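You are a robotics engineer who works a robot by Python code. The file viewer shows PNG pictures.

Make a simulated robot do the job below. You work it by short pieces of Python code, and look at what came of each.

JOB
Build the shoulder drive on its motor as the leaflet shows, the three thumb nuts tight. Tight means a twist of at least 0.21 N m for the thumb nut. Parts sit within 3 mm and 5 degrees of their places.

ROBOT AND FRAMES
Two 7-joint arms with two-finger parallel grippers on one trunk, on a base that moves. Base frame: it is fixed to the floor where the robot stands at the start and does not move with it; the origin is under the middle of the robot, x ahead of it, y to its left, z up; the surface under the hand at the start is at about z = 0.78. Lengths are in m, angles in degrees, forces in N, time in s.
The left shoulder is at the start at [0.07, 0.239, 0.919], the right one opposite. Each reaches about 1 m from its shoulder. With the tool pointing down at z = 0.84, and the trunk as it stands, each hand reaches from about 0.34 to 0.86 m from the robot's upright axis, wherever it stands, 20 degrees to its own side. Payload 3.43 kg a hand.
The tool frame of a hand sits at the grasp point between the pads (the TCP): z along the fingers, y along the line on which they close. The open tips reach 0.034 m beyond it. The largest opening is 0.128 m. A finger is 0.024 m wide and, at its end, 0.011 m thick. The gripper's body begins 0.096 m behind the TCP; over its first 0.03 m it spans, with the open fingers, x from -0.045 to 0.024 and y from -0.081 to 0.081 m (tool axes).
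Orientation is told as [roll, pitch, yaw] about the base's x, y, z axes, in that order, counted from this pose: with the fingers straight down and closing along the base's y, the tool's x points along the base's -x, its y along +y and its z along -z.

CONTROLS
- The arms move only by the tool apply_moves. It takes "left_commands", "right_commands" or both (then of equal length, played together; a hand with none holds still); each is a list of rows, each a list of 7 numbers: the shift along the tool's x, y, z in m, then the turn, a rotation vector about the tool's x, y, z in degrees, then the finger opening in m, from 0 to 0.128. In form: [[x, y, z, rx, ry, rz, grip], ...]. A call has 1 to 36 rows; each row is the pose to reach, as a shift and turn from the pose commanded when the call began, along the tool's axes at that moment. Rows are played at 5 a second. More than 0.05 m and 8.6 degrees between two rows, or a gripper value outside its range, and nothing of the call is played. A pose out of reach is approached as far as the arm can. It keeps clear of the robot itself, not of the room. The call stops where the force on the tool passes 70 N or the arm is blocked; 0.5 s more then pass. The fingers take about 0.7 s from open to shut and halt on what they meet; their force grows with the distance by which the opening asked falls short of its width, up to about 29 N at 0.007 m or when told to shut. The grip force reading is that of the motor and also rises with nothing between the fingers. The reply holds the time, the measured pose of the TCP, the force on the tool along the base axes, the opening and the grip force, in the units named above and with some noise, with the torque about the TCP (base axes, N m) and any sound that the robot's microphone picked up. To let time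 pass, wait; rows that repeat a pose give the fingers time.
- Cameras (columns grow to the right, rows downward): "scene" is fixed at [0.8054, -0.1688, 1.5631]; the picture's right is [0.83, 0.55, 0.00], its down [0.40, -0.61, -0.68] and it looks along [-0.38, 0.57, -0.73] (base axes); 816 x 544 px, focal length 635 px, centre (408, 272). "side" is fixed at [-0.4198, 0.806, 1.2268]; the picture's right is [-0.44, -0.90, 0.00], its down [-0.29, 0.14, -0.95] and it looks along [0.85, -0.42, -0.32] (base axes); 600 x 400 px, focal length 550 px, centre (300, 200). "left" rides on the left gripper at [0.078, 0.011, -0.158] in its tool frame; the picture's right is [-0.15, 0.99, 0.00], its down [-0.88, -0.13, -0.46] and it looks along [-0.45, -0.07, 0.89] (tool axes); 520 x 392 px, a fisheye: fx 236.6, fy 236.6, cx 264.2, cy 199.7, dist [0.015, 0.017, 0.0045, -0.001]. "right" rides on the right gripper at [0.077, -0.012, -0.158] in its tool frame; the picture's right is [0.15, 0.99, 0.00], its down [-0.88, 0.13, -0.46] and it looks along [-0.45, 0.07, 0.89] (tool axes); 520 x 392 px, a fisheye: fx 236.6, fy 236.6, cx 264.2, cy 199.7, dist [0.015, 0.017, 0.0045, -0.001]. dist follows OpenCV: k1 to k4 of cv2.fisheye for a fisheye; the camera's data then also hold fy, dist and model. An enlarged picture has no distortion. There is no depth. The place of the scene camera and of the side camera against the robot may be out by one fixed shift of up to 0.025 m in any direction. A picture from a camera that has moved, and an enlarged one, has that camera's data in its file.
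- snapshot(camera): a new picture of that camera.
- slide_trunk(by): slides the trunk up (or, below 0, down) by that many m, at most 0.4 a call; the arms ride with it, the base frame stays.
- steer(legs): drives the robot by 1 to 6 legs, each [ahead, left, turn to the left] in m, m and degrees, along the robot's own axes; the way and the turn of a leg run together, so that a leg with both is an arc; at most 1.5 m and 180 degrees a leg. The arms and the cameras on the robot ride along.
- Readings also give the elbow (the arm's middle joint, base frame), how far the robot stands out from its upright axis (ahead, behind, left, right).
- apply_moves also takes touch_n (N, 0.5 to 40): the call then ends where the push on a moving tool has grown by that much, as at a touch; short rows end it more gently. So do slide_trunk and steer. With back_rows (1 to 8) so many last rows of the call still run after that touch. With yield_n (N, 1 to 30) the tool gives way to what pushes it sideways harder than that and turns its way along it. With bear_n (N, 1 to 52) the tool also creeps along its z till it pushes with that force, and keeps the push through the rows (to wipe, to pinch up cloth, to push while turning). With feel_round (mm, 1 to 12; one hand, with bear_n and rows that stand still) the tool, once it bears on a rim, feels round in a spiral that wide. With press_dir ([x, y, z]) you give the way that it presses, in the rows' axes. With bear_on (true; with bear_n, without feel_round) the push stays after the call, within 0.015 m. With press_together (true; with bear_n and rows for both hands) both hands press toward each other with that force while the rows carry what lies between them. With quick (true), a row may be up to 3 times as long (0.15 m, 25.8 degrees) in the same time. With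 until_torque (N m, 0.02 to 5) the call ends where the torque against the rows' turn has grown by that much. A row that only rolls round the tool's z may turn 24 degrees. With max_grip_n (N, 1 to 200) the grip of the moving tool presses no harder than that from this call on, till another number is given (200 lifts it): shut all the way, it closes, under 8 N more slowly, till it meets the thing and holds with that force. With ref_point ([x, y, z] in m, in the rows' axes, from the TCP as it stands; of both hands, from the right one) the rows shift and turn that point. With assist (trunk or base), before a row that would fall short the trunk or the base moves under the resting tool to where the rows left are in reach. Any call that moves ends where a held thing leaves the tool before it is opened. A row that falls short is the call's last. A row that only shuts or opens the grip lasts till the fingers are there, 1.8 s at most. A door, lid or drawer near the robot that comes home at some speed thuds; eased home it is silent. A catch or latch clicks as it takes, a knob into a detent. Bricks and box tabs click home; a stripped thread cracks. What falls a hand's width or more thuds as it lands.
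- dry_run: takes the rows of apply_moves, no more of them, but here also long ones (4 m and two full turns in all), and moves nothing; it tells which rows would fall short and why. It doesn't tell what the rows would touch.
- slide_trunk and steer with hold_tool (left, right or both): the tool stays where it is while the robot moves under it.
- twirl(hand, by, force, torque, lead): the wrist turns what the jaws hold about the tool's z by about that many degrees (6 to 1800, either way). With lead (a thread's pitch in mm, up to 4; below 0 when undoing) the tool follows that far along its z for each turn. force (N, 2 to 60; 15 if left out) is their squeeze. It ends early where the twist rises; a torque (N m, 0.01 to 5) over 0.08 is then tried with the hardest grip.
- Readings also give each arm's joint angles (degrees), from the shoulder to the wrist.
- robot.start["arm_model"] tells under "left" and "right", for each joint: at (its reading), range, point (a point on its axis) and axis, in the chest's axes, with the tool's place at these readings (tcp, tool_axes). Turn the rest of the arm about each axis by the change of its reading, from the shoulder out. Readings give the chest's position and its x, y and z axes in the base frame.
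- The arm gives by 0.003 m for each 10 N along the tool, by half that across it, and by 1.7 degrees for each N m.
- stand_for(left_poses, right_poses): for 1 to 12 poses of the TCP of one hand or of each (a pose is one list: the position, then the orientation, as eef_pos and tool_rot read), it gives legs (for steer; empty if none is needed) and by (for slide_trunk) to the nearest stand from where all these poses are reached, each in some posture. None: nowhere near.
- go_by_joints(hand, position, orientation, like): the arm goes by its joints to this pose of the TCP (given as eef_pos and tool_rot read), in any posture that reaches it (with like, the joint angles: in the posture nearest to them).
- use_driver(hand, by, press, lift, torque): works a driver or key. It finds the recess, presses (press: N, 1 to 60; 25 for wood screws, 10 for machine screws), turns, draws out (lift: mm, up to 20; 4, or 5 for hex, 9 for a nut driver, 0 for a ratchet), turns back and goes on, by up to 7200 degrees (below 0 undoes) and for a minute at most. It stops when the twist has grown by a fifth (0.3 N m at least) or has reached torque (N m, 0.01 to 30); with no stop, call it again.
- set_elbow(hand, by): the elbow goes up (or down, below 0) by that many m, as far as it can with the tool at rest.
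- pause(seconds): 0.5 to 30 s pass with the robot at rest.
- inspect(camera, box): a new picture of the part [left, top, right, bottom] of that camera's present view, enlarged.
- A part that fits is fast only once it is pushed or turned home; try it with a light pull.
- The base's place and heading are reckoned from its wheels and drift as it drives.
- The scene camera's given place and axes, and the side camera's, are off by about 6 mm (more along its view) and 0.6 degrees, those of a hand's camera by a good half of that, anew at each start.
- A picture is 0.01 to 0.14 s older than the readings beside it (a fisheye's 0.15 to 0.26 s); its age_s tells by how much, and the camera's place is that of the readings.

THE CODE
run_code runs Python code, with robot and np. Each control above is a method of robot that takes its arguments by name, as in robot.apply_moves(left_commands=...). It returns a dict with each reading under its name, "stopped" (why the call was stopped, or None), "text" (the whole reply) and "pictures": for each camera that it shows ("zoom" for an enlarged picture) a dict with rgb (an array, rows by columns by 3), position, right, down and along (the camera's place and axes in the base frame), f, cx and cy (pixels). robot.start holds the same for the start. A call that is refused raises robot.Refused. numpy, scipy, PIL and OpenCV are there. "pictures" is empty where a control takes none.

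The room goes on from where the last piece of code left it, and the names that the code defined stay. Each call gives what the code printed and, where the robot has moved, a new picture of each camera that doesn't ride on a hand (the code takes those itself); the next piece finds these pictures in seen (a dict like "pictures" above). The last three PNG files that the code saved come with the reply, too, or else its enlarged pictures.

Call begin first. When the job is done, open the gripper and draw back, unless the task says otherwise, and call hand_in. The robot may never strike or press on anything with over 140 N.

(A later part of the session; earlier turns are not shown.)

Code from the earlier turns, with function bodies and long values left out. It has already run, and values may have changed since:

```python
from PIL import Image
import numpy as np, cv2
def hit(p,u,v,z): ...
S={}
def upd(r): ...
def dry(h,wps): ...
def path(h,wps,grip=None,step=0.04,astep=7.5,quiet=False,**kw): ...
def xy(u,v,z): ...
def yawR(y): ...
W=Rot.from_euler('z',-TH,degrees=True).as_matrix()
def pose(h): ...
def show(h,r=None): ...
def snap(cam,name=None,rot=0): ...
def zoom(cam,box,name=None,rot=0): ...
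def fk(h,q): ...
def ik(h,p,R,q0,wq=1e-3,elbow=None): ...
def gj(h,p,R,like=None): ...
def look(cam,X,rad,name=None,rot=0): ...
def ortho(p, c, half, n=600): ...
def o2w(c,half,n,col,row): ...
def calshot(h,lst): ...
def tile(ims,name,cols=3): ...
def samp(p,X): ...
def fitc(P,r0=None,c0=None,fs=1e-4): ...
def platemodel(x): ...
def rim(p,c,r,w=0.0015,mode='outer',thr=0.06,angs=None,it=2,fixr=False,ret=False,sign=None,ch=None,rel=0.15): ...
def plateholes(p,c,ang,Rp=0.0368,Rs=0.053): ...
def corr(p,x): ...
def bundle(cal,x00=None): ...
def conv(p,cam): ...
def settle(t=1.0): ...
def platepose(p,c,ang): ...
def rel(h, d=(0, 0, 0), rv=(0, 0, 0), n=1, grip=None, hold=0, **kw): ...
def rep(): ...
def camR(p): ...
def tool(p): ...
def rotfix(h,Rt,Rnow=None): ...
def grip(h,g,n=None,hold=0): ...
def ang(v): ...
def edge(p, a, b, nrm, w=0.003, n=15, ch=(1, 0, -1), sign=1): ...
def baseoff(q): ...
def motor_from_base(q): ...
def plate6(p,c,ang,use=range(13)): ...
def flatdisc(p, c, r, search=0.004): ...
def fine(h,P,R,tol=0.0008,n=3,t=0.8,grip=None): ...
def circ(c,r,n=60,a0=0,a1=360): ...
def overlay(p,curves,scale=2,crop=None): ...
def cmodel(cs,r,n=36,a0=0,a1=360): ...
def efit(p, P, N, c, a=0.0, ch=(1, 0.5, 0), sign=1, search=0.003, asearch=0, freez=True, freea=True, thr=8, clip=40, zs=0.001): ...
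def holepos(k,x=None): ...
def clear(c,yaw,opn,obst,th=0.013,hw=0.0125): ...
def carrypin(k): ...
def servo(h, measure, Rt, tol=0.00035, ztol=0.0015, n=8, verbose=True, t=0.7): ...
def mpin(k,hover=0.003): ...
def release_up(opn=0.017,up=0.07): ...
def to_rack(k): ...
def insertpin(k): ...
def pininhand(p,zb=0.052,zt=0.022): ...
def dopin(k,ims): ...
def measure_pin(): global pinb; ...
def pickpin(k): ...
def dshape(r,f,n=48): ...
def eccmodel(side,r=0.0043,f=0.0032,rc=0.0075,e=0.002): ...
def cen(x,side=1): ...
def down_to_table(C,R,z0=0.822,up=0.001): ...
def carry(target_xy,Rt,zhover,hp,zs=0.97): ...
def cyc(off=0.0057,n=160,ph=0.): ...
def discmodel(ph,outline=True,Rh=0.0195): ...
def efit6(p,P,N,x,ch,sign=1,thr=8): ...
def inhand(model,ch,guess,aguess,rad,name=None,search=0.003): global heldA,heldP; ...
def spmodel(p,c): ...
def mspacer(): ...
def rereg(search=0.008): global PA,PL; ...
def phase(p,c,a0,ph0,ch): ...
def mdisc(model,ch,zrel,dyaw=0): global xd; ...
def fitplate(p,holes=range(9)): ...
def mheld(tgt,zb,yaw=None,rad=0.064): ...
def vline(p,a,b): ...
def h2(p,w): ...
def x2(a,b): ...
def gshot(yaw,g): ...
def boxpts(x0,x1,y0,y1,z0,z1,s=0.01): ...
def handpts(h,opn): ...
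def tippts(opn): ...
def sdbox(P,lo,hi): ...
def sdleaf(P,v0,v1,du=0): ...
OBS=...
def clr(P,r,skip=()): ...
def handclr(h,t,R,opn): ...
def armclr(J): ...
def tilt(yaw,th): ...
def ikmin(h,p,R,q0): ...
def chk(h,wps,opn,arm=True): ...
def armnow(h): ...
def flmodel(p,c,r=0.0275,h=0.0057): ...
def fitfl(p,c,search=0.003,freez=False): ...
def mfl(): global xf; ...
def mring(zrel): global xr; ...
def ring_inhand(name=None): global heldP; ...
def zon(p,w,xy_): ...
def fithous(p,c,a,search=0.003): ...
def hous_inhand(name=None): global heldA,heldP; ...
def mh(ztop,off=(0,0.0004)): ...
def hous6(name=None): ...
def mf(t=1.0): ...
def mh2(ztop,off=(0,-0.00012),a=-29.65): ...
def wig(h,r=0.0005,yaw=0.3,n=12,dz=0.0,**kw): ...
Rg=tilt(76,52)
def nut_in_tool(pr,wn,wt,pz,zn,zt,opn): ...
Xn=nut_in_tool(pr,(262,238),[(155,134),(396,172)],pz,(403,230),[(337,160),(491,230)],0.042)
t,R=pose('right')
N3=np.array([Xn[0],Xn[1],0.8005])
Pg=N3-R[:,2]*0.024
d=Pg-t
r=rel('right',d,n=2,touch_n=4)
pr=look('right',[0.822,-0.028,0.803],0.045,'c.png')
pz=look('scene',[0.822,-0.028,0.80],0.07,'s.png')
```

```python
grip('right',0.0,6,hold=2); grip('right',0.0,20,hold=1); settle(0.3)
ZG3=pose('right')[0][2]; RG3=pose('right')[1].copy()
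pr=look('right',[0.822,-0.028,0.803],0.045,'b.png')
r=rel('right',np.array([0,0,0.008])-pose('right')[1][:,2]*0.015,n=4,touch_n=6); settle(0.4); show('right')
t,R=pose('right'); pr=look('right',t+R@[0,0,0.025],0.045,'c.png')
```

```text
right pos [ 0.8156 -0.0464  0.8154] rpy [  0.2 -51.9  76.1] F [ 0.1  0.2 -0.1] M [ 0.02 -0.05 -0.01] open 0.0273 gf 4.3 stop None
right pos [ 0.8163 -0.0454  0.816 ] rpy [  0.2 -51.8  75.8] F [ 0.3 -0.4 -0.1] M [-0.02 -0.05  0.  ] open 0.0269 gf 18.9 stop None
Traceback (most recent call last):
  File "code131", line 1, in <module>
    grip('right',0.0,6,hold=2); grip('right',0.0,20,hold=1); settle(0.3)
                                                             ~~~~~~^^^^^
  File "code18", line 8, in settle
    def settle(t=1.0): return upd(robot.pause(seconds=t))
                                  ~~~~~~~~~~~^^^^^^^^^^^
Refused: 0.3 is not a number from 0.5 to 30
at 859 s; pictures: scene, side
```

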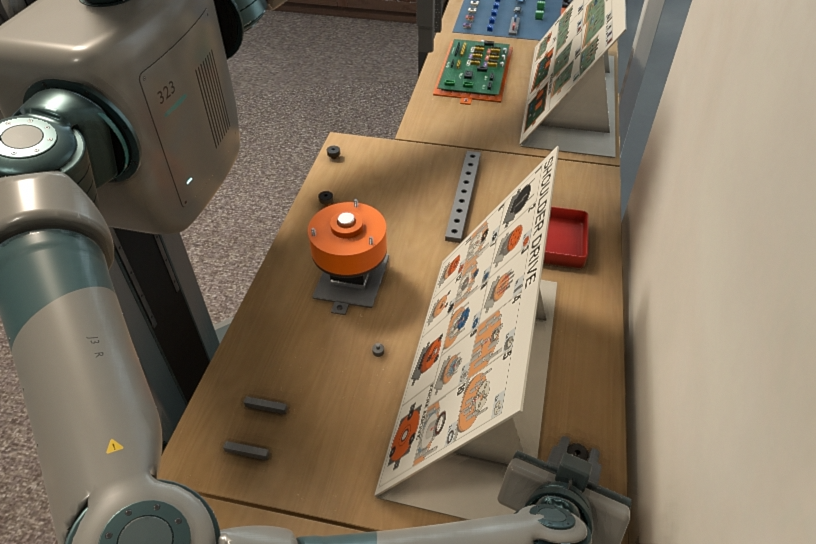

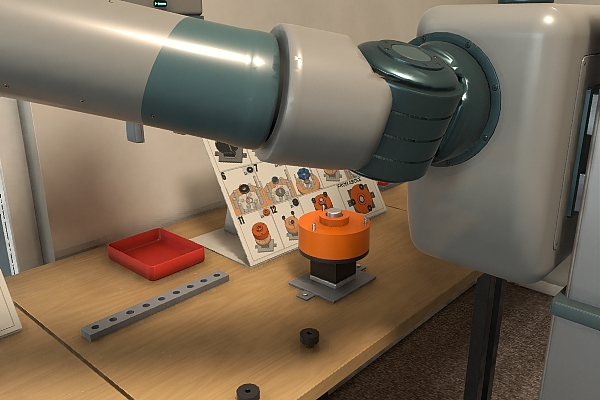

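```python
settle(0.5)
ZG3=pose('right')[0][2]; RG3=pose('right')[1].copy()
pr=look('right',[0.822,-0.028,0.803],0.045,'b.png')
r=rel('right',np.array([0,0,0.004])-pose('right')[1][:,2]*0.02,n=4,touch_n=6); settle(0.5); show('right')
t,R=pose('right'); pr=look('right',t+R@[0,0,0.025],0.045,'c.png')
# candidate set-down poses
for P_,yaw in [((0.47,0.03),40),((0.47,0.03),20),((0.48,0.02),60),((0.50,0.42),0)]:
    Rp=tilt(yaw,52); Pp=np.array([*P_,0.8005])-Rp[:,2]*0.024
    print(P_,yaw); chk('right',[(Pg-Rg[:,2]*0.16,Rg),([0.765,-0.22,1.0],Rg),([0.60,-0.20,1.0],tilt((76+yaw)/2,52)),(Pp+[0,0,0.12],Rp),(Pp,Rp)],0.027)
```

```text
right pos [ 0.8129 -0.0606  0.8315] rpy [  0.2 -51.8  75.9] F [ 0.   0.  -0.1] M [ 0.    0.   -0.03] open 0.0267 gf 18.5 stop None
(0.47, 0.03) 40
[ 0.7844 -0.1688  0.9139] hand 0.025 leaf arm 0.083 wall [ 86.  64. -95.  77. 142. -64. -80.] elbow [ 0.41 -0.39  1.11] miss 0.0
[ 0.765 -0.22   1.   ] hand 0.055 wall arm 0.112 wall [ 94.  68. -93.  74. 141. -74. -77.] elbow [ 0.38 -0.4   1.14] miss 0.0
[ 0.6 -0.2  1. ] hand 0.034 leaf arm 0.162 nb [ 96.  96. -93. 118. 127. -53. -48.] elbow [ 0.18 -0.45  1.13] miss 0.0
[0.4555 0.0178 0.9353] hand 0.062 leaf arm 0.152 nb3 [ 22.  92. -44. 144. 102. -21. -18.] elbow [ 0.21 -0.45  1.14] miss 0.066
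[0.4555 0.0178 0.8153] hand 0.026 table arm 0.077 table [-28.  70. -16. 144.  32. -21.  19.] elbow [ 0.15 -0.42  0.98] miss 0.04
(0.47, 0.03) 20
[ 0.7844 -0.1688  0.9139] hand 0.025 leaf arm 0.083 wall [ 86.  64. -95.  77. 142. -64. -80.] elbow [ 0.41 -0.39  1.11] miss 0.0
[ 0.765 -0.22   1.   ] hand 0.055 wall arm 0.112 wall [ 94.  68. -93.  74. 141. -74. -77.] elbow [ 0.38 -0.4   1.14] miss 0.0
[ 0.6 -0.2  1. ] hand 0.033 leaf arm 0.163 nb [ 95.  99. -92. 124. 117. -46. -33.] elbow [ 0.16 -0.45  1.13] miss 0.0
[0.4522 0.0235 0.9353] hand 0.065 leaf arm 0.15 nb3 [  0.  92. -23. 144.  84. -20.  12.] elbow [ 0.22 -0.45  1.14] miss 0.096
[0.4522 0.0235 0.8153] hand 0.026 table arm 0.019 table [-42.  30.  -2. 144.  29. -29.  -4.] elbow [-0.03 -0.23  0.83] miss 0.061
(0.48, 0.02) 60
[ 0.7844 -0.1688  0.9139] hand 0.025 leaf arm 0.083 wall [ 86.  64. -95.  77. 142. -64. -80.] elbow [ 0.41 -0.39  1.11] miss 0.0
[ 0.765 -0.22   1.   ] hand 0.055 wall arm 0.112 wall [ 94.  68. -93.  74. 141. -74. -77.] elbow [ 0.38 -0.4   1.14] miss 0.0
[ 0.6 -0.2  1. ] hand 0.035 leaf arm 0.161 nb [ 96.  93. -93. 112. 134. -61. -60.] elbow [ 0.2  -0.45  1.13] miss 0.0
[0.4705 0.0036 0.9353] hand 0.062 leaf arm 0.172 nb3 [ 45.  91. -60. 144. 108. -30. -30.] elbow [ 0.22 -0.45  1.13] miss 0.031
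[0.4705 0.0036 0.8153] hand 0.026 table arm 0.082 nb3 [  6.  83. -45. 144.  55. -21.  -1.] elbow [ 0.22 -0.44  1.06] miss 0.01
(0.5, 0.42) 0
[ 0.7844 -0.1688  0.9139] hand 0.025 leaf arm 0.083 wall [ 86.  64. -95.  77. 142. -64. -80.] elbow [ 0.41 -0.39  1.11] miss 0.0
[ 0.765 -0.22   1.   ] hand 0.055 wall arm 0.112 wall [ 94.  68. -93.  74. 141. -74. -77.] elbow [ 0.38 -0.4   1.14] miss 0.0
[ 0.6 -0.2  1. ] hand 0.032 leaf arm 0.164 nb [ 95. 101. -91. 129. 102. -42. -14.] elbow [ 0.14 -0.45  1.13] miss 0.0
[0.4811 0.42   0.9353] hand 0.007 motor arm 0.048 nb3 [  95.  -23.  -98.  122.   56. -115.  138.] elbow [0.57 0.18 1.16] miss 0.017
[0.4811 0.42   0.8153] hand 0.026 table arm 0.028 motor [  78.  -23. -112.  116.   38. -115.  136.] elbow [0.56 0.17 1.04] miss 0.013
at 861 s; pictures: scene, side, b.png, c.png
```

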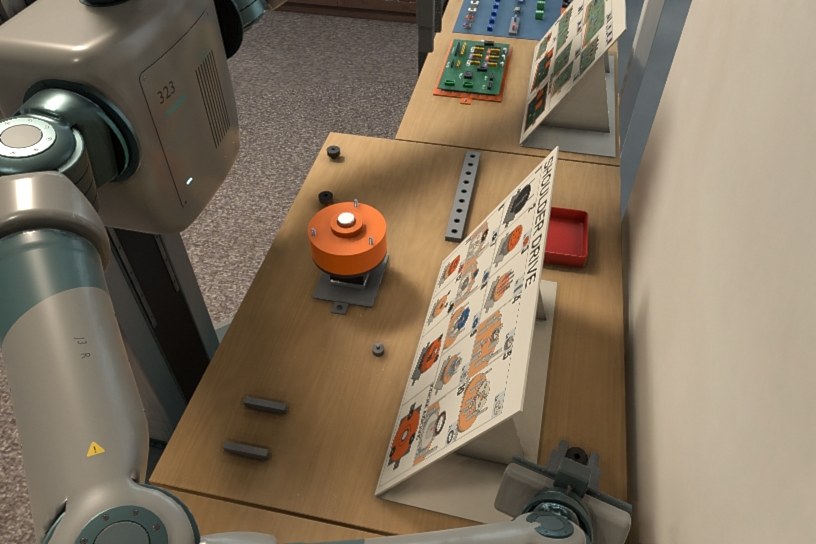

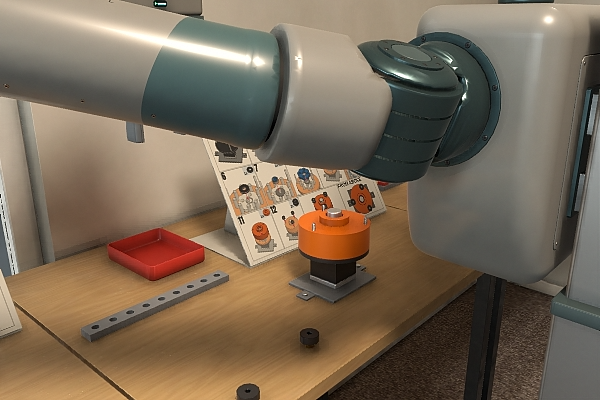

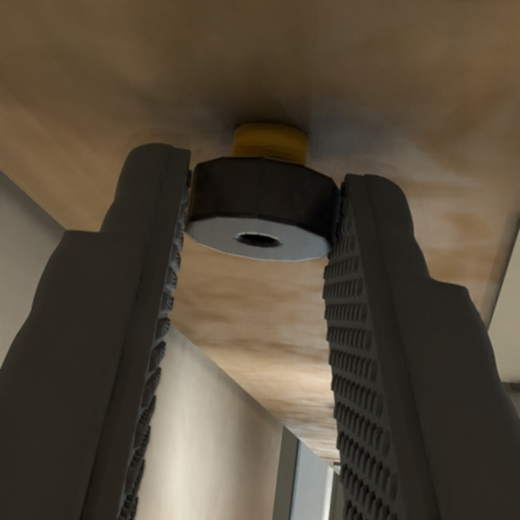

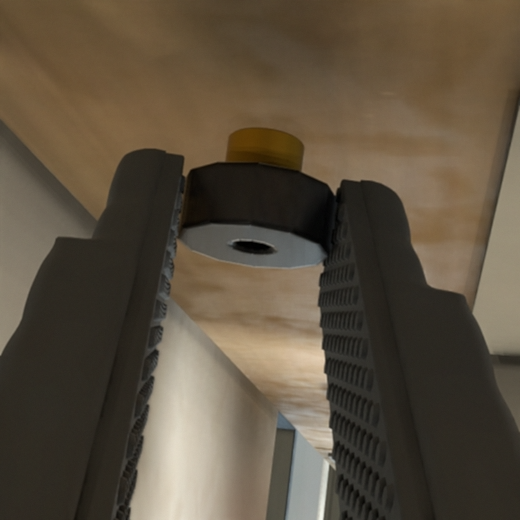

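```python
path('right',[(Pg-Rg[:,2]*0.16,Rg)],step=0.015,touch_n=8); armnow('right')
chk('right',[([0.765,-0.23,1.0],Rg),([0.64,-0.24,1.04],tilt(70,52))],0.027)
path('right',[([0.765,-0.23,1.0],Rg),([0.64,-0.24,1.04],tilt(70,52))],step=0.025); settle(0.5); armnow('right'); armnow('left')
snap('right','r.png'); print(S['robot x, y, heading'],S['stands out'] if 'stands out' in S else None)
```

```text
right pos [ 0.7843 -0.1694  0.9153] rpy [  0.1 -51.8  75.9] F [0.6 0.3 0.7] M [ 0.02  0.02 -0.01] open 0.0267 gf 18.6 stop None
  joints [86.6, 64.1, -95.2, 77.0, 141.8, -64.0, -79.8] elbow [ 0.404 -0.391  1.113] arm clear (np.float64(0.10514735301349358), 'wall') hand clear (np.float64(0.05172629283414598), 'wall')
[ 0.765 -0.23   1.   ] hand 0.055 wall arm 0.111 wall [ 94.  68. -93.  72. 142. -76. -78.] elbow [ 0.38 -0.4   1.14] miss 0.0
[ 0.64 -0.24  1.04] hand 0.055 leaf arm 0.17 nb [100.  87. -91.  98. 137. -72. -63.] elbow [ 0.24 -0.45  1.14] miss 0.0
right pos [ 0.6401 -0.242   1.04  ] rpy [ -0.  -52.5  70.2] F [ 0.4  0.1 -0.5] M [ 0.02  0.02 -0.01] open 0.0267 gf 18.8 stop None
  joints [96.2, 87.5, -88.7, 98.0, 137.5, -71.2, -64.7] elbow [ 0.242 -0.446  1.141] arm clear (np.float64(0.20288130067224697), 'nb') hand clear (np.float64(0.08856085259761204), 'leaf')
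  joints [110.6, 58.5, -75.4, 131.2, 120.0, -105.9, 78.7] elbow [0.424 0.806 1.228] arm clear (np.float64(0.26386940519388064), 'motor') hand clear (np.float64(0.1929973471214932), 'leaf2')
[0.0295, 0.2471, 21.1] [0.562, 0.299, 0.662, 0.741]
at 871 s; pictures: scene, side, r.png
```

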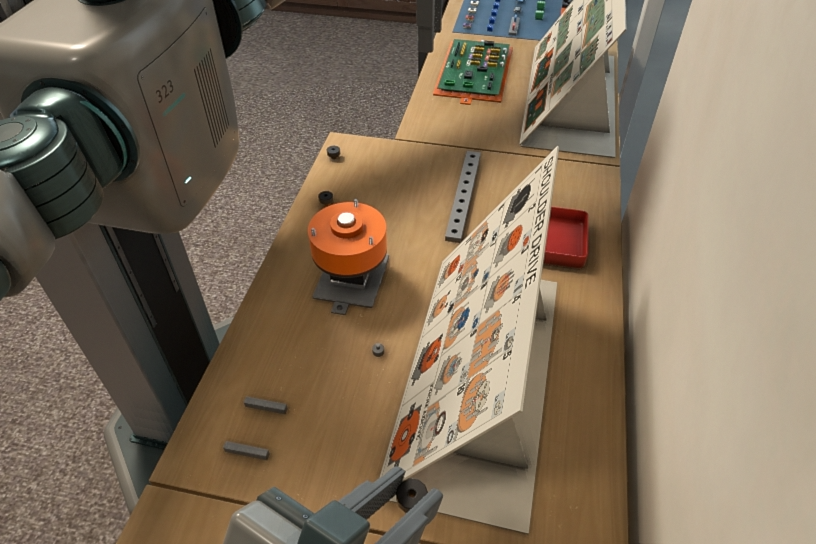

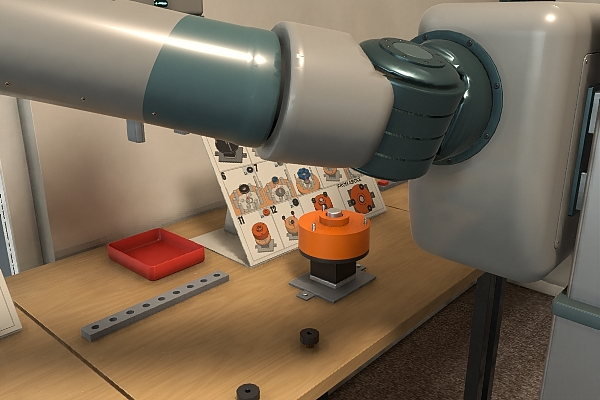

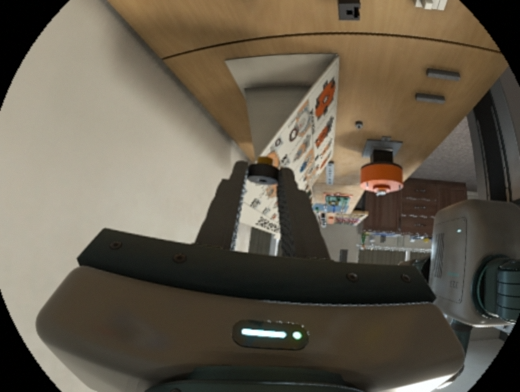

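```python
r=upd(robot.slide_trunk(by=0.15)); print(r['stopped'])
r=upd(robot.steer(legs=[[-0.12,0,0]])); print(r['stopped'],W[:2,:2]@np.array(S['robot x, y, heading'][:2]),S['robot x, y, heading'],S['chest position']); settle(0.5); show('right'); show('left')
for P_,yaw in [((0.44,0.05),50),((0.44,0.05),65),((0.44,0.05),35)]:
    Rp=tilt(yaw,52); Pp=np.array([*P_,0.8005])-Rp[:,2]*0.024
    print(P_,yaw); chk('right',[(Pp+[0,0,0.14],Rp),(Pp,Rp)],0.027)
chk('left',[([0.45,0.25,1.1],yawR(0)),([0.44,0.05,0.95],yawR(-20)),([0.44,0.05,0.825],yawR(-20))],0.04)
```

```text
None
None [0.0002 0.2195] [-0.0792, 0.2047, 21.3] [-0.0766, 0.2079, 1.2819]
right pos [ 0.5206 -0.2417  1.1883] rpy [ -0.1 -52.5  70. ] F [-0.7 -0.5  0.3] M [-0.03  0.01 -0.04] open 0.0267 gf 17.7 stop None
left pos [0.3988 0.5006 1.2509] rpy [ 0.1 -0.2 -0. ] F [-0.5  0.2  0.2] M [-0.02 -0.    0.  ] open 0.0578 gf 0.0 stop None
(0.44, 0.05) 50
[0.4278 0.0355 0.9553] hand 0.089 motor arm 0.264 nb3 [ 56.  72. -93. 144.  18. -35.  48.] elbow [ 0.2  -0.42  1.18] miss 0.0
[0.4278 0.0355 0.8153] hand 0.026 table arm 0.135 table [ 36.  64. -89. 127.  -4. -26.  55.] elbow [ 0.2  -0.39  1.1 ] miss 0.0
(0.44, 0.05) 65
[0.432  0.0329 0.9553] hand 0.093 motor arm 0.238 nb3 [  67.   73. -100.  136.   54.  -22.    8.] elbow [ 0.21 -0.42  1.21] miss 0.0
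[0.432  0.0329 0.8153] hand 0.026 table arm 0.127 nb3 [ 47.  65. -97. 120.  38. -11.  10.] elbow [ 0.22 -0.39  1.13] miss 0.0
(0.44, 0.05) 35
[0.4245 0.0392 0.9553] hand 0.088 motor arm 0.252 nb3 [ 18.  65. -53. 144.  18. -46.  44.] elbow [ 0.15 -0.4   1.09] miss 0.021
[0.4245 0.0392 0.8153] hand 0.026 table arm 0.135 table [  4.  55. -54. 132.  -1. -42.  44.] elbow [ 0.1  -0.36  1.02] miss 0.0
[0.45 0.25 1.1 ] hand 0.146 motor arm 0.276 leaf2 [ 96.  22. -88. 122.  97. -90. 100.] elbow [0.48 0.59 1.33] miss 0.0
[0.44 0.05 0.95] hand 0.045 motor arm 0.219 leaf [ 84.  -6. -98.  97.  83. -83.  84.] elbow [0.49 0.38 1.23] miss 0.0
[0.44  0.05  0.825] hand 0.045 motor arm 0.119 motor [  74.   -7. -107.   89.   74.  -75.   81.] elbow [0.47 0.37 1.16] miss 0.0
at 876 s; pictures: scene, side
```

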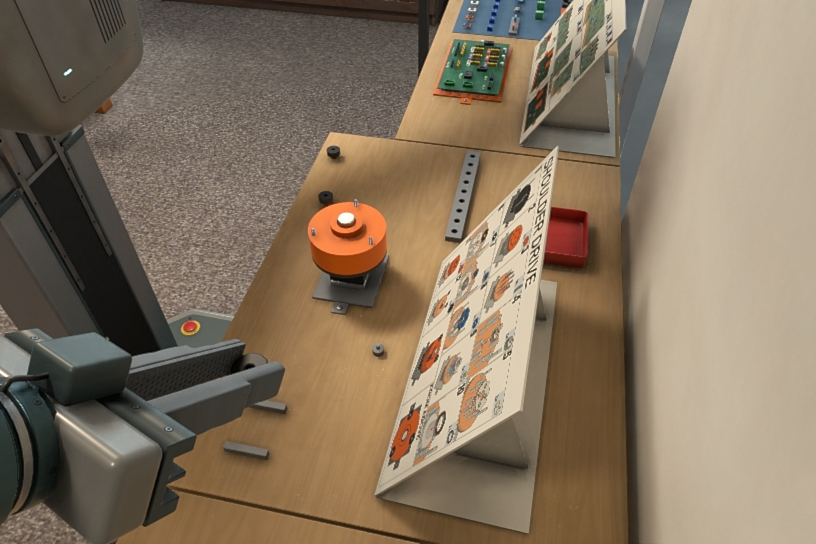

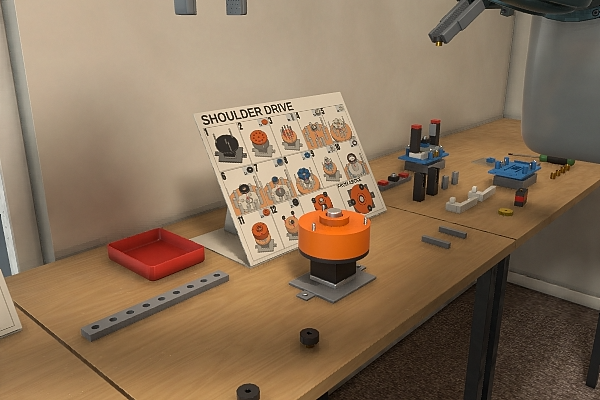

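```python
for yaw in (55,80):
    Rp=tilt(yaw,51.8); Pp=np.array([0.45,0.055,0.8005])-Rp[:,2]*0.024
    wps=[([0.50,-0.12,1.0],tilt(70,51.8)),(Pp+[0,0,0.08],Rp),(Pp,Rp)]
    chk('right',wps,0.027); dry('right',wps)
Rp=tilt(80,51.8); Pp=np.array([0.45,0.055,0.8005])-Rp[:,2]*0.024
path('right',[([0.50,-0.12,1.0],tilt(72,51.8)),(Pp+[0,0,0.08],Rp)],step=0.025,astep=4); armnow('right')
path('right',[(Pp+[0,0,0.015],Rp)],step=0.015,touch_n=6); settle(0.6); fine('right',Pp+[0,0,0.012],Rp); show('right'); armnow('right')
t,R=pose('right'); pr=look('right',t+R@[0,0,0.025],0.045,'c.png'); look('side',[0.45,0.055,0.80],0.05,'s.png');
```

```text
[ 0.5  -0.12  1.  ] hand 0.134 leaf arm 0.251 nb3 [  86.   82. -107.  114.  132.  -37.  -70.] elbow [ 0.15 -0.44  1.26] miss 0.0
[0.4392 0.0396 0.8953] hand 0.082 motor arm 0.2 nb3 [ 41.  68. -82. 134.  26. -28.  31.] elbow [ 0.2  -0.41  1.14] miss 0.0
[0.4392 0.0396 0.8153] hand 0.026 table arm 0.135 table [ 32.  63. -80. 124.  18. -22.  31.] elbow [ 0.19 -0.39  1.09] miss 0.0
every row is in reach
[ 0.5  -0.12  1.  ] hand 0.134 leaf arm 0.251 nb3 [  86.   82. -107.  114.  132.  -37.  -70.] elbow [ 0.15 -0.44  1.26] miss 0.0
[0.4467 0.0364 0.8953] hand 0.09 motor arm 0.167 nb3 [  79.   64. -121.  121.  114.  -14.  -59.] elbow [ 0.27 -0.39  1.22] miss 0.0
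[0.4467 0.0364 0.8153] hand 0.026 table arm 0.1 nb3 [  63.   61. -111.  112.  120.  -14.  -73.] elbow [ 0.27 -0.38  1.16] miss 0.0
every row is in reach
right pos [0.4434 0.0372 0.8964] rpy [  0.2 -51.9  80. ] F [ 0.   0.  -0.8] M [0.03 0.04 0.  ] open 0.0267 gf 18.2 stop None
  joints [79.1, 64.6, -120.4, 122.1, 113.5, -13.9, -59.8] elbow [ 0.268 -0.391  1.226] arm clear (np.float64(0.16767975810689512), 'nb3') hand clear (np.float64(0.08941183085250815), 'motor')
right pos [0.4487 0.036  0.8296] rpy [  0.1 -51.4  79.8] F [-0.4  1.  -0.7] M [-0.02  0.04 -0.02] open 0.0267 gf 18.1 stop None
right pos [0.447  0.0369 0.8271] rpy [  0.4 -52.   79.5] F [-0.5  0.1  0.3] M [-0.03  0.    0.03] open 0.0267 gf 18.2 stop None
  joints [64.5, 61.6, -111.4, 113.9, 119.6, -13.5, -71.8] elbow [ 0.271 -0.382  1.17 ] arm clear (np.float64(0.10838938443585537), 'nb3') hand clear (np.float64(0.03800703850093001), 'table')
at 889 s; pictures: scene, side, c.png, s.png
```

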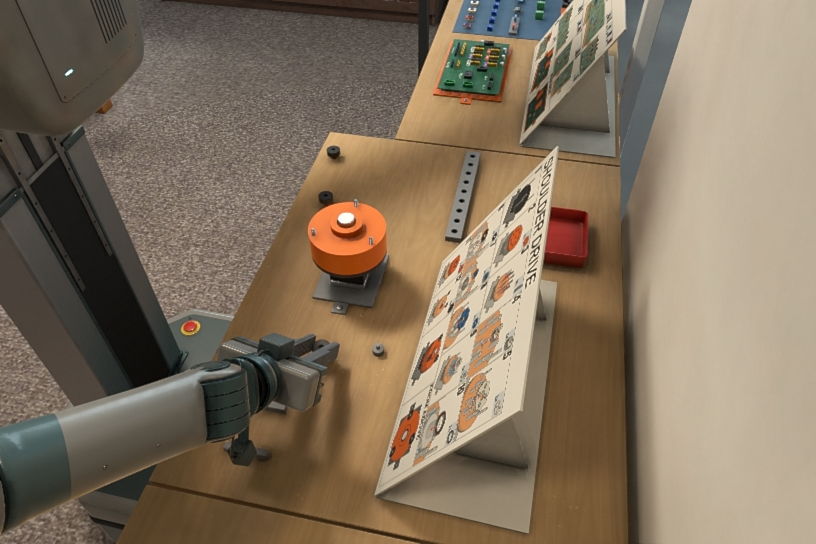

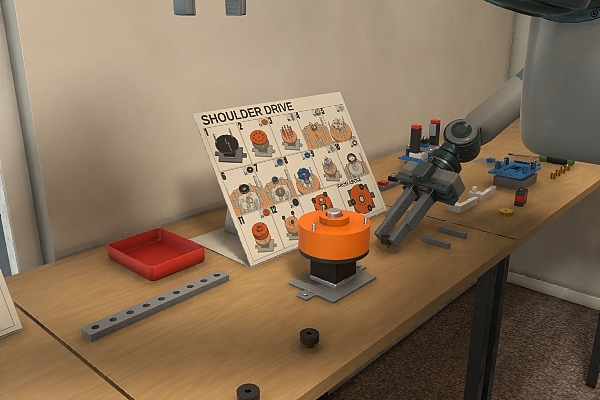

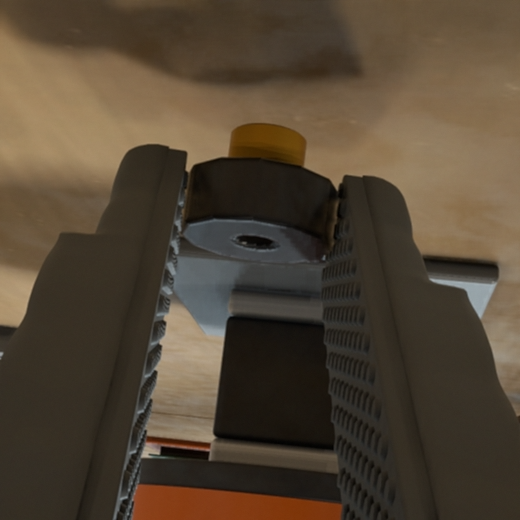

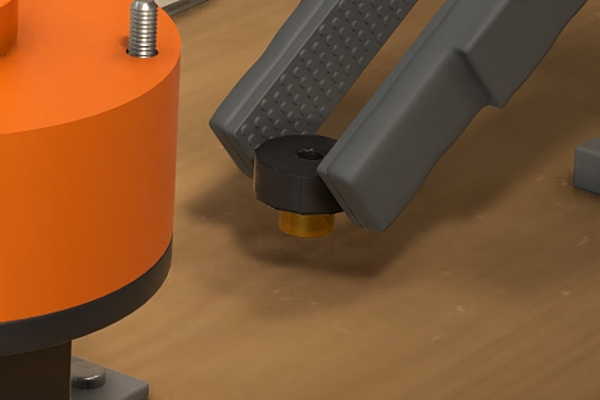

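```python
r=rel('right',[0,0,-0.015],n=12,touch_n=2.5); show('right'); settle(0.5); show('right'); print(ZG3)
t,R=pose('right'); pr=look('right',t+R@[0,0,0.025],0.045,'c.png'); look('side',[0.45,0.055,0.80],0.05,'s.png');
```

```text
right pos [0.447  0.0374 0.8145] rpy [  0.4 -52.   79.4] F [-0.4 -0.2  0.1] M [-0.01  0.06  0.01] open 0.0267 gf 18.8 stop stopped in row 11 (right hand): the force on the tool changed by as much as was asked; the commanded pose now lies on the row's line, as far along as the tool got
right pos [0.4468 0.0364 0.8144] rpy [  0.4 -52.   79.4] F [-0.1 -1.1  0.5] M [ 0.02  0.   -0.01] open 0.0267 gf 18.7 stop None
0.816
at 892 s; pictures: scene, side, c.png, s.png
```

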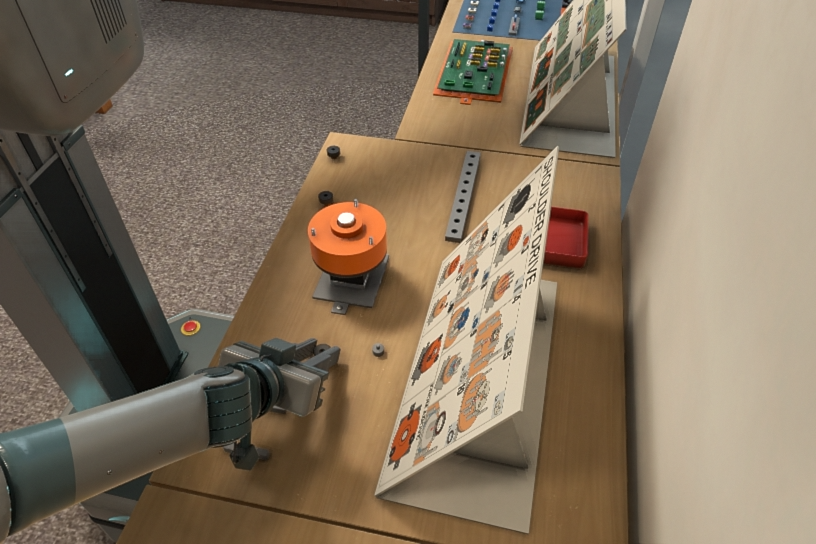

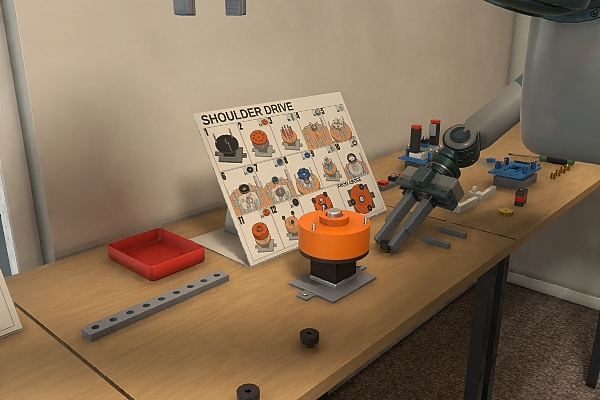

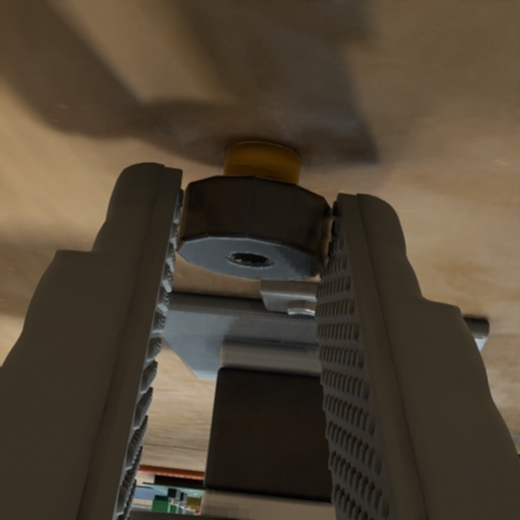

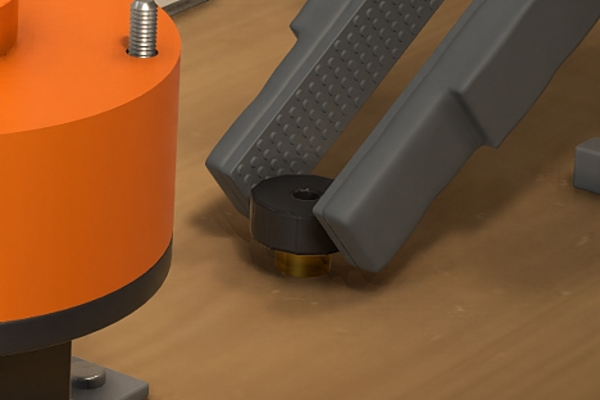

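```python
grip('right',0.042); settle(0.5)
t,R=pose('right'); r=rel('right',-R[:,2]*0.035+[0,0,0.01],n=5,touch_n=5); print(r['stopped'])
look('side',[0.45,0.055,0.80],0.05,'s.png')
wps=[([0.45,-0.06,0.95],tilt(80,52)),([0.50,-0.25,1.10],tilt(75,45))]
chk('right',wps,0.042); dry('right',wps)
path('right',wps,step=0.03,astep=4); armnow('right')
```

```text
right pos [0.4472 0.0361 0.8155] rpy [ -0.2 -52.2  79.9] F [ 0.7 -0.5  0.4] M [ 0.02 -0.02  0.01] open 0.0418 gf 0.0 stop None
None
[ 0.45 -0.06  0.95] hand 0.053 nb3 arm 0.14 nb3 [  71.   78. -101.  119.  127.  -34.  -74.] elbow [ 0.18 -0.43  1.24] miss 0.0
[ 0.5  -0.25  1.1 ] hand 0.129 nb3 arm 0.233 nb3 [ 87.  87. -89.  99. 132. -70. -72.] elbow [ 0.12 -0.45  1.28] miss 0.0
every row is in reach
right pos [ 0.5003 -0.2496  1.1031] rpy [ -0.  -44.6  75.3] F [1.2 0.3 0. ] M [ 0.01 -0.    0.01] open 0.0418 gf 0.0 stop None
  joints [83.1, 87.4, -84.2, 99.6, 131.1, -70.8, -71.1] elbow [ 0.118 -0.444  1.28 ] arm clear (np.float64(0.3032734393707484), 'leaf') hand clear (np.float64(0.1820031979620058), 'leaf')
at 899 s; pictures: scene, side, s.png
```

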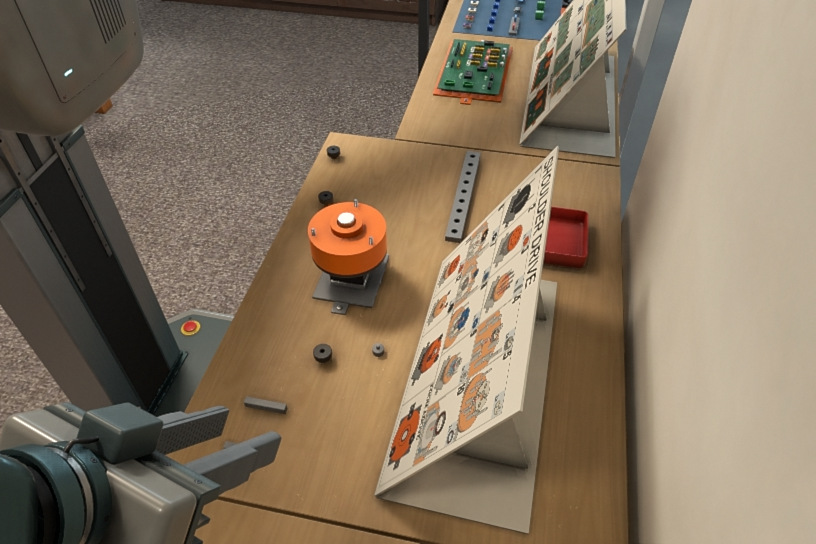

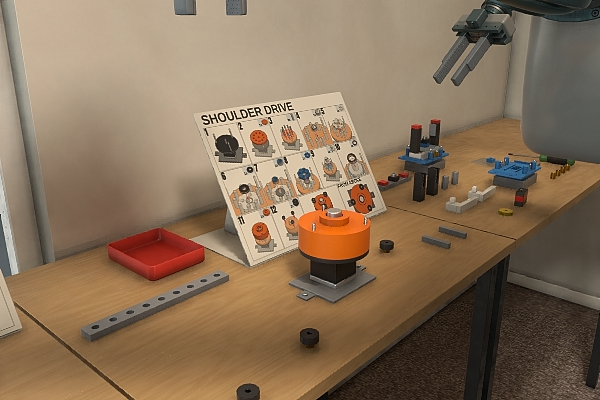

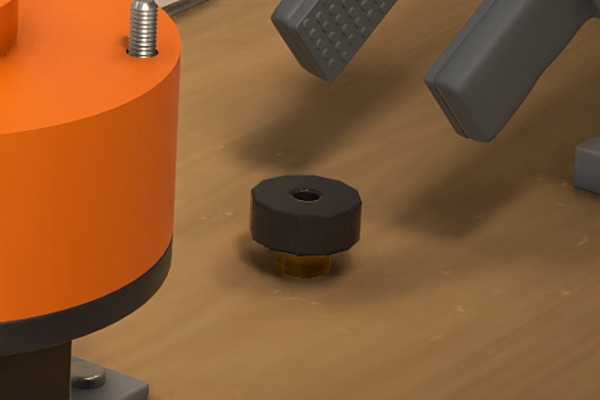

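```python
OBS['motor']=lambda P:sdbox(P,[0.375,0.158,0.7],[0.517,0.297,0.925])
grip('left',0.07)
wps=[([0.45,0.30,1.10],yawR(0)),([0.47,0.227,1.0],yawR(0))]
chk('left',wps,0.07); path('left',wps); settle(0.7); armnow('left')
HT=np.array([0.4457,0.2274,0.8908])
def fitrim(p,c=None,search=0.004):
    c=HT if c is None else c
    P3,N3=cmodel([[0,0,0]],0.06,240); keep=((p['position']-c-P3)*N3).sum(1)<-0.002
    x,n,e,X=efit(p,P3[keep],-N3[keep],c,0,ch=(1,.3,-.8),search=search,freea=False,thr=4,clip=25,zs=0.003)
    return x[:3],n,e,X
VA=[]
p=look('left',HT,0.07); c,n,e,X=fitrim(p,search=0.006); print(c,n,e); VA.append((p,c))
Image.fromarray(overlay(p,[X,circ(c+[0,0,0.012],0.025)],2)).save('a.png')
look('side',HT+[0,0,0.005],0.05,'s.png');
```

```text
left pos [0.3987 0.5008 1.2516] rpy [ 0.1 -0.1 -0. ] F [-0.6  0.1  0.5] M [-0.01 -0.04  0.  ] open 0.0694 gf 0.1 stop None
[0.45 0.3  1.1 ] hand 0.141 motor arm 0.289 leaf2 [ 96.  29. -87. 126.  97. -91.  97.] elbow [0.46 0.64 1.32] miss 0.0
[0.47  0.227 1.   ] hand 0.041 motor arm 0.234 leaf2 [ 87.  19. -94. 117.  85. -87.  99.] elbow [0.49 0.56 1.26] miss 0.0
left pos [0.4709 0.2277 1.0003] rpy [ 0.2 -0.1 -0. ] F [ 0.6  0.5 -0.5] M [-0.02  0.03  0.03] open 0.0694 gf 0.0 stop None
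  joints [87.3, 18.9, -93.8, 117.4, 85.3, -87.1, 99.1] elbow [0.488 0.569 1.256] arm clear (np.float64(0.2328670930529544), 'leaf2') hand clear (np.float64(0.04099590850702495), 'motor')
[0.4454 0.227  0.8936] 236 0.038114929218555915
at 903 s; pictures: scene, side, a.png, s.png
```

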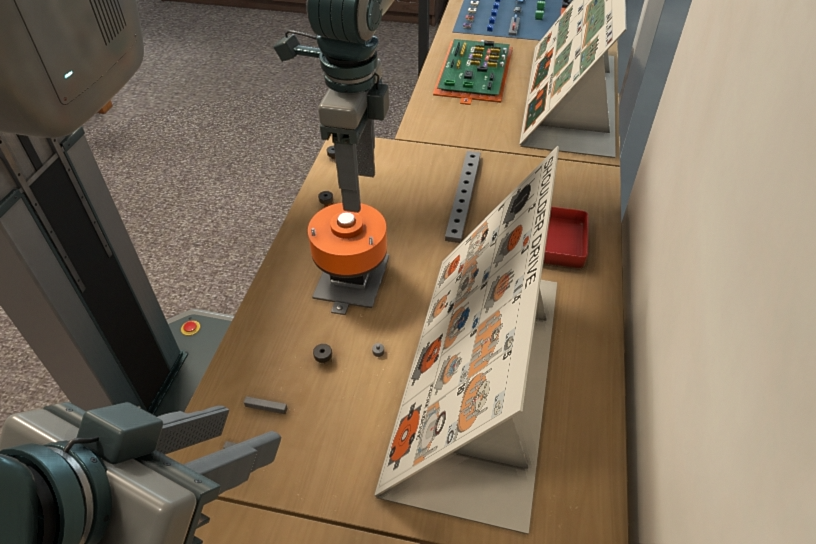

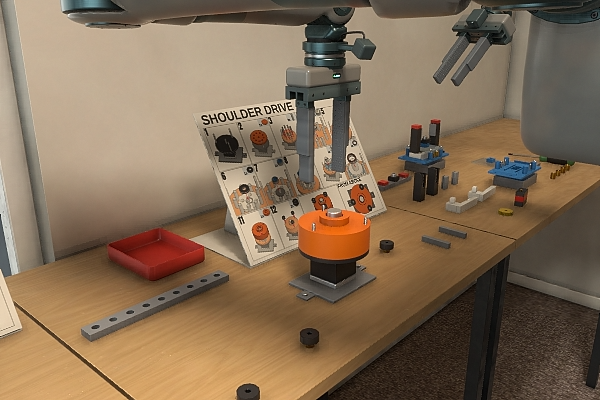

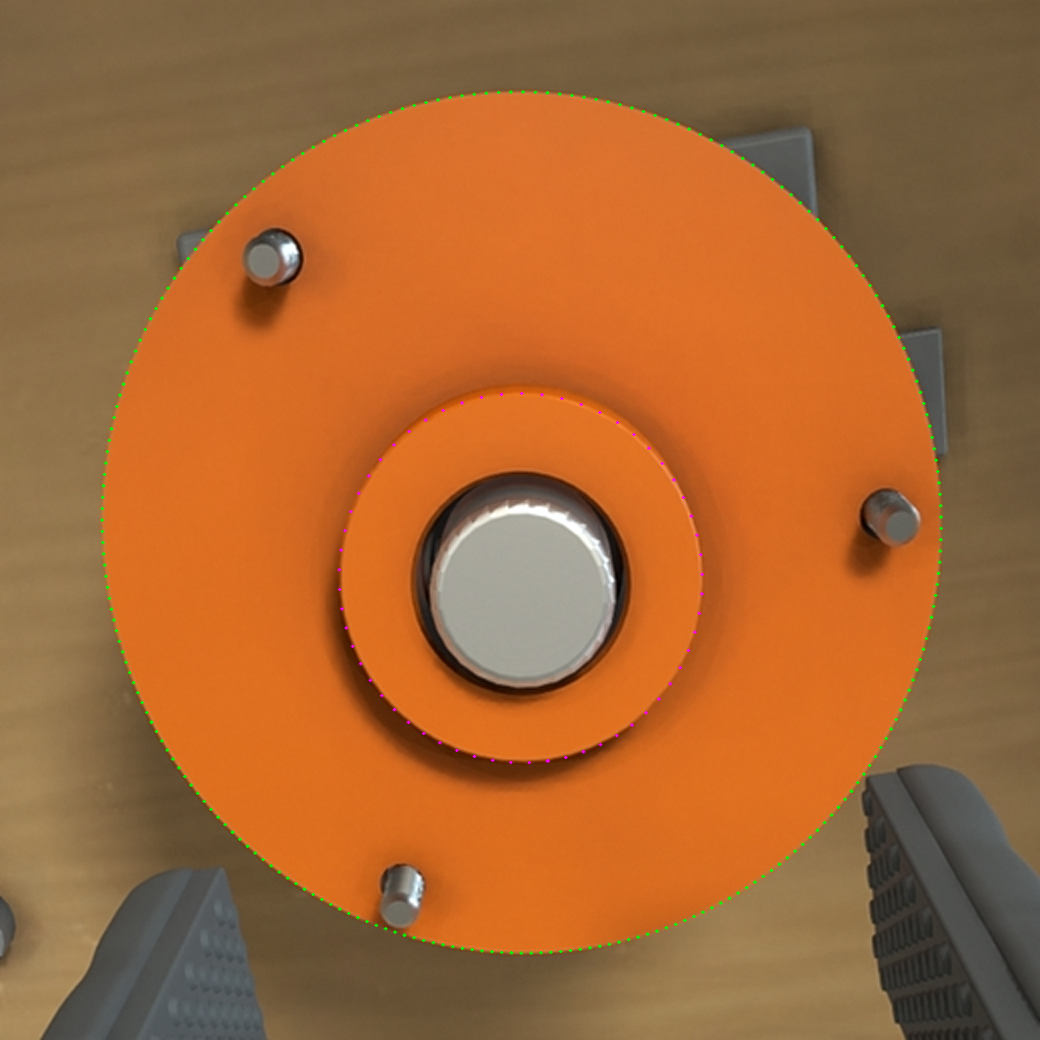

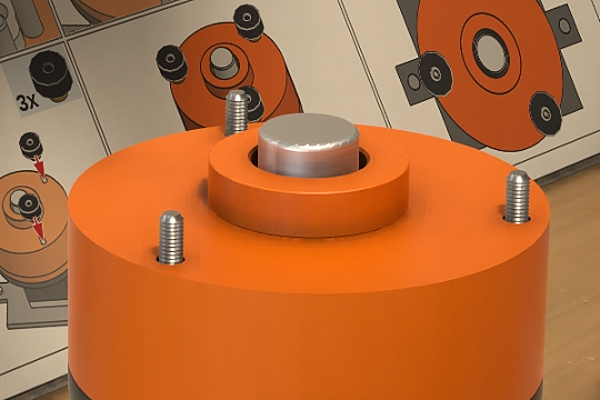

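```python
q=look('side',HT+[0,0.052,0.004],0.014,'s.png')
path('left',[([0.41,0.227,1.0],yawR(-25))]); settle(0.7)
p=look('left',HT,0.07); c,n,e,X=fitrim(p,search=0.006); print(c,n,e); VA.append((p,c))
Image.fromarray(overlay(p,[X,circ(c+[0,0,0.012],0.025)],2)).save('a.png')
print(q['f'],np.linalg.norm(q['position']-HT-[0,0.052,0]))
```

```text
left pos [0.411  0.2265 1.0004] rpy [  0.    0.  -24.9] F [-1.2  0.6 -0.1] M [ 0.01 -0.04  0.  ] open 0.0694 gf 0.0 stop None
[0.4459 0.2259 0.8905] 130 0.03788101823456035
8791.9 0.8943166889086278
at 905 s; pictures: scene, side, s.png, a.png
```

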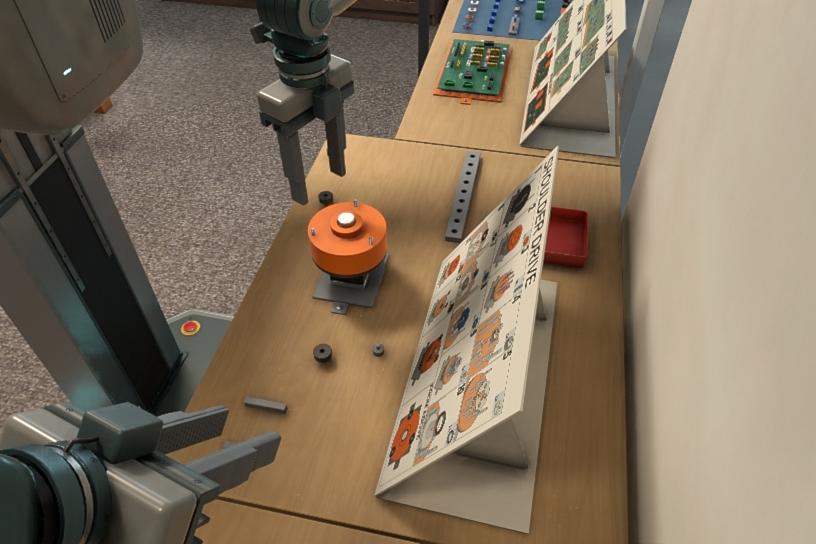

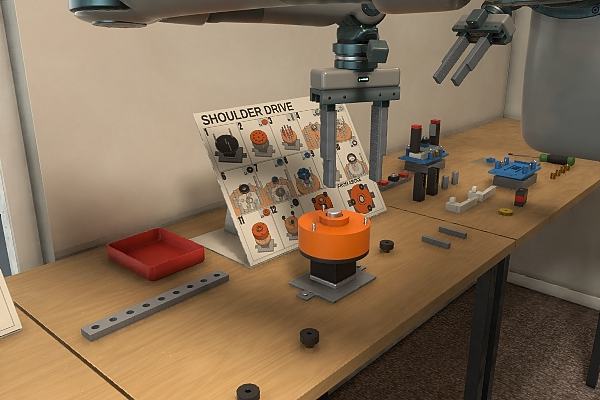

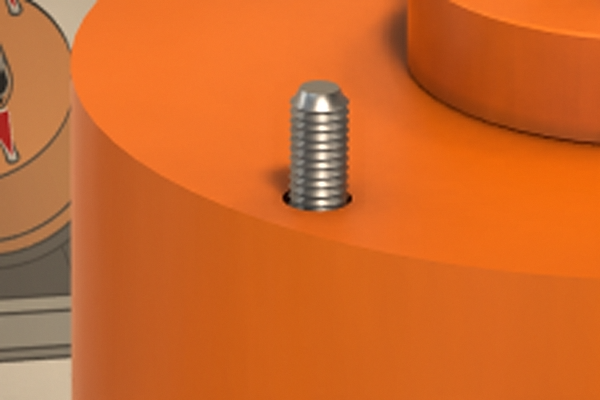

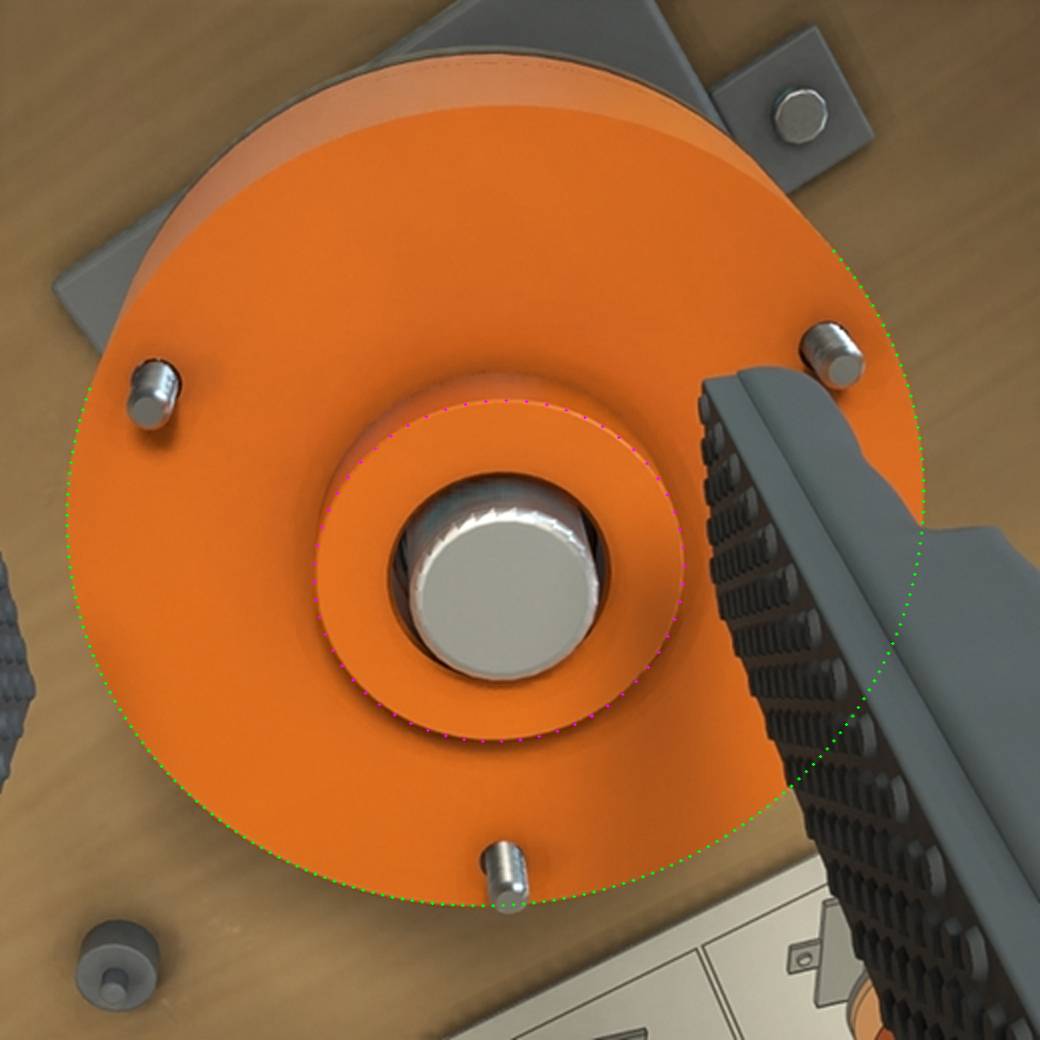

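```python
def fitrim(p,c=None,search=0.004):
    c=HT if c is None else c
    P3,N3=cmodel([[0,0,0]],0.06,240); keep=((p['position']-c-P3)*N3).sum(1)<-0.002
    P4,N4=cmodel([[0,0,0.012]],0.015,60)
    x,n,e,X=efit(p,np.r_[P3[keep],P4],np.r_[-N3[keep],N4],c,0,ch=(1,.3,-.8),search=search,freea=False,thr=4,clip=25,zs=0.003)
    return x[:3],n,e,X
offs=[]
for (p,c),ws in zip(VA,[[(903,526),(262,261),(399.5,912)],[(845,371),(147.5,413),(509,900)]]):
    c2,n,e,X=fitrim(p,c,0.002); print(c,c2,n,e)
    o=np.array([hit(p,w[0]/2,w[1]/2,c2[2]+0.0122)-c2 for w in ws]); offs.append(o); print((o*1e3).round(2),np.hypot(o[:,0],o[:,1])*1e3,np.degrees(np.arctan2(o[:,1],o[:,0])))
SO=np.mean(offs,0); print(SO)
wps=[([0.45,0.10,1.0],yawR(0)),([0.452,0.055,0.90],yawR(0))]
grip('left',0.042); chk('left',wps,0.042); path('left',wps); settle(0.7); armnow('left')
p=look('left',[0.45,0.055,0.80],0.028,'a.png');
```

```text
[0.4454 0.227  0.8936] [0.4454 0.227  0.8936] 251 0.03959698956267405
[[ -0.43  52.57  12.2 ]
 [-45.12 -26.21  12.2 ]
 [ 44.8  -25.44  12.2 ]] [52.5691 52.1814 51.5228] [  90.4639 -149.8459  -29.5942]
[0.4459 0.2259 0.8905] [0.4459 0.2259 0.8906] 144 0.04114600160556701
[[ -0.37  52.27  12.2 ]
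 [-44.99 -26.08  12.2 ]
 [ 44.56 -25.46  12.2 ]] [52.2694 52.003  51.3187] [  90.4077 -149.9063  -29.7446]
[[-0.0004  0.0524  0.0122]
 [-0.0451 -0.0261  0.0122]
 [ 0.0447 -0.0255  0.0122]]
left pos [0.4112 0.2263 1.0005] rpy [ -0.1   0.3 -24.7] F [ 1.5  0.2 -0.3] M [0.   0.01 0.  ] open 0.0418 gf 0.0 stop None
[0.45 0.1  1.  ] hand 0.041 motor arm 0.22 leaf [ 86.   2. -93. 105.  85. -88. 104.] elbow [0.5  0.43 1.25] miss 0.0
[0.452 0.055 0.9  ] hand 0.039 motor arm 0.176 motor [  78.   -5. -100.   94.   77.  -82.  101.] elbow [0.49 0.39 1.19] miss 0.0
left pos [0.4515 0.0531 0.8987] rpy [ 0.  -0.3 -0.2] F [-0.1 -0.2 -0.3] M [0.01 0.01 0.02] open 0.0418 gf 0.1 stop None
  joints [78.0, -5.1, -99.9, 94.6, 76.7, -82.3, 101.7] elbow [0.484 0.389 1.188] arm clear (np.float64(0.17740737132029732), 'motor') hand clear (np.float64(0.06483506476537929), 'motor')
at 908 s; pictures: scene, side, a.png
```

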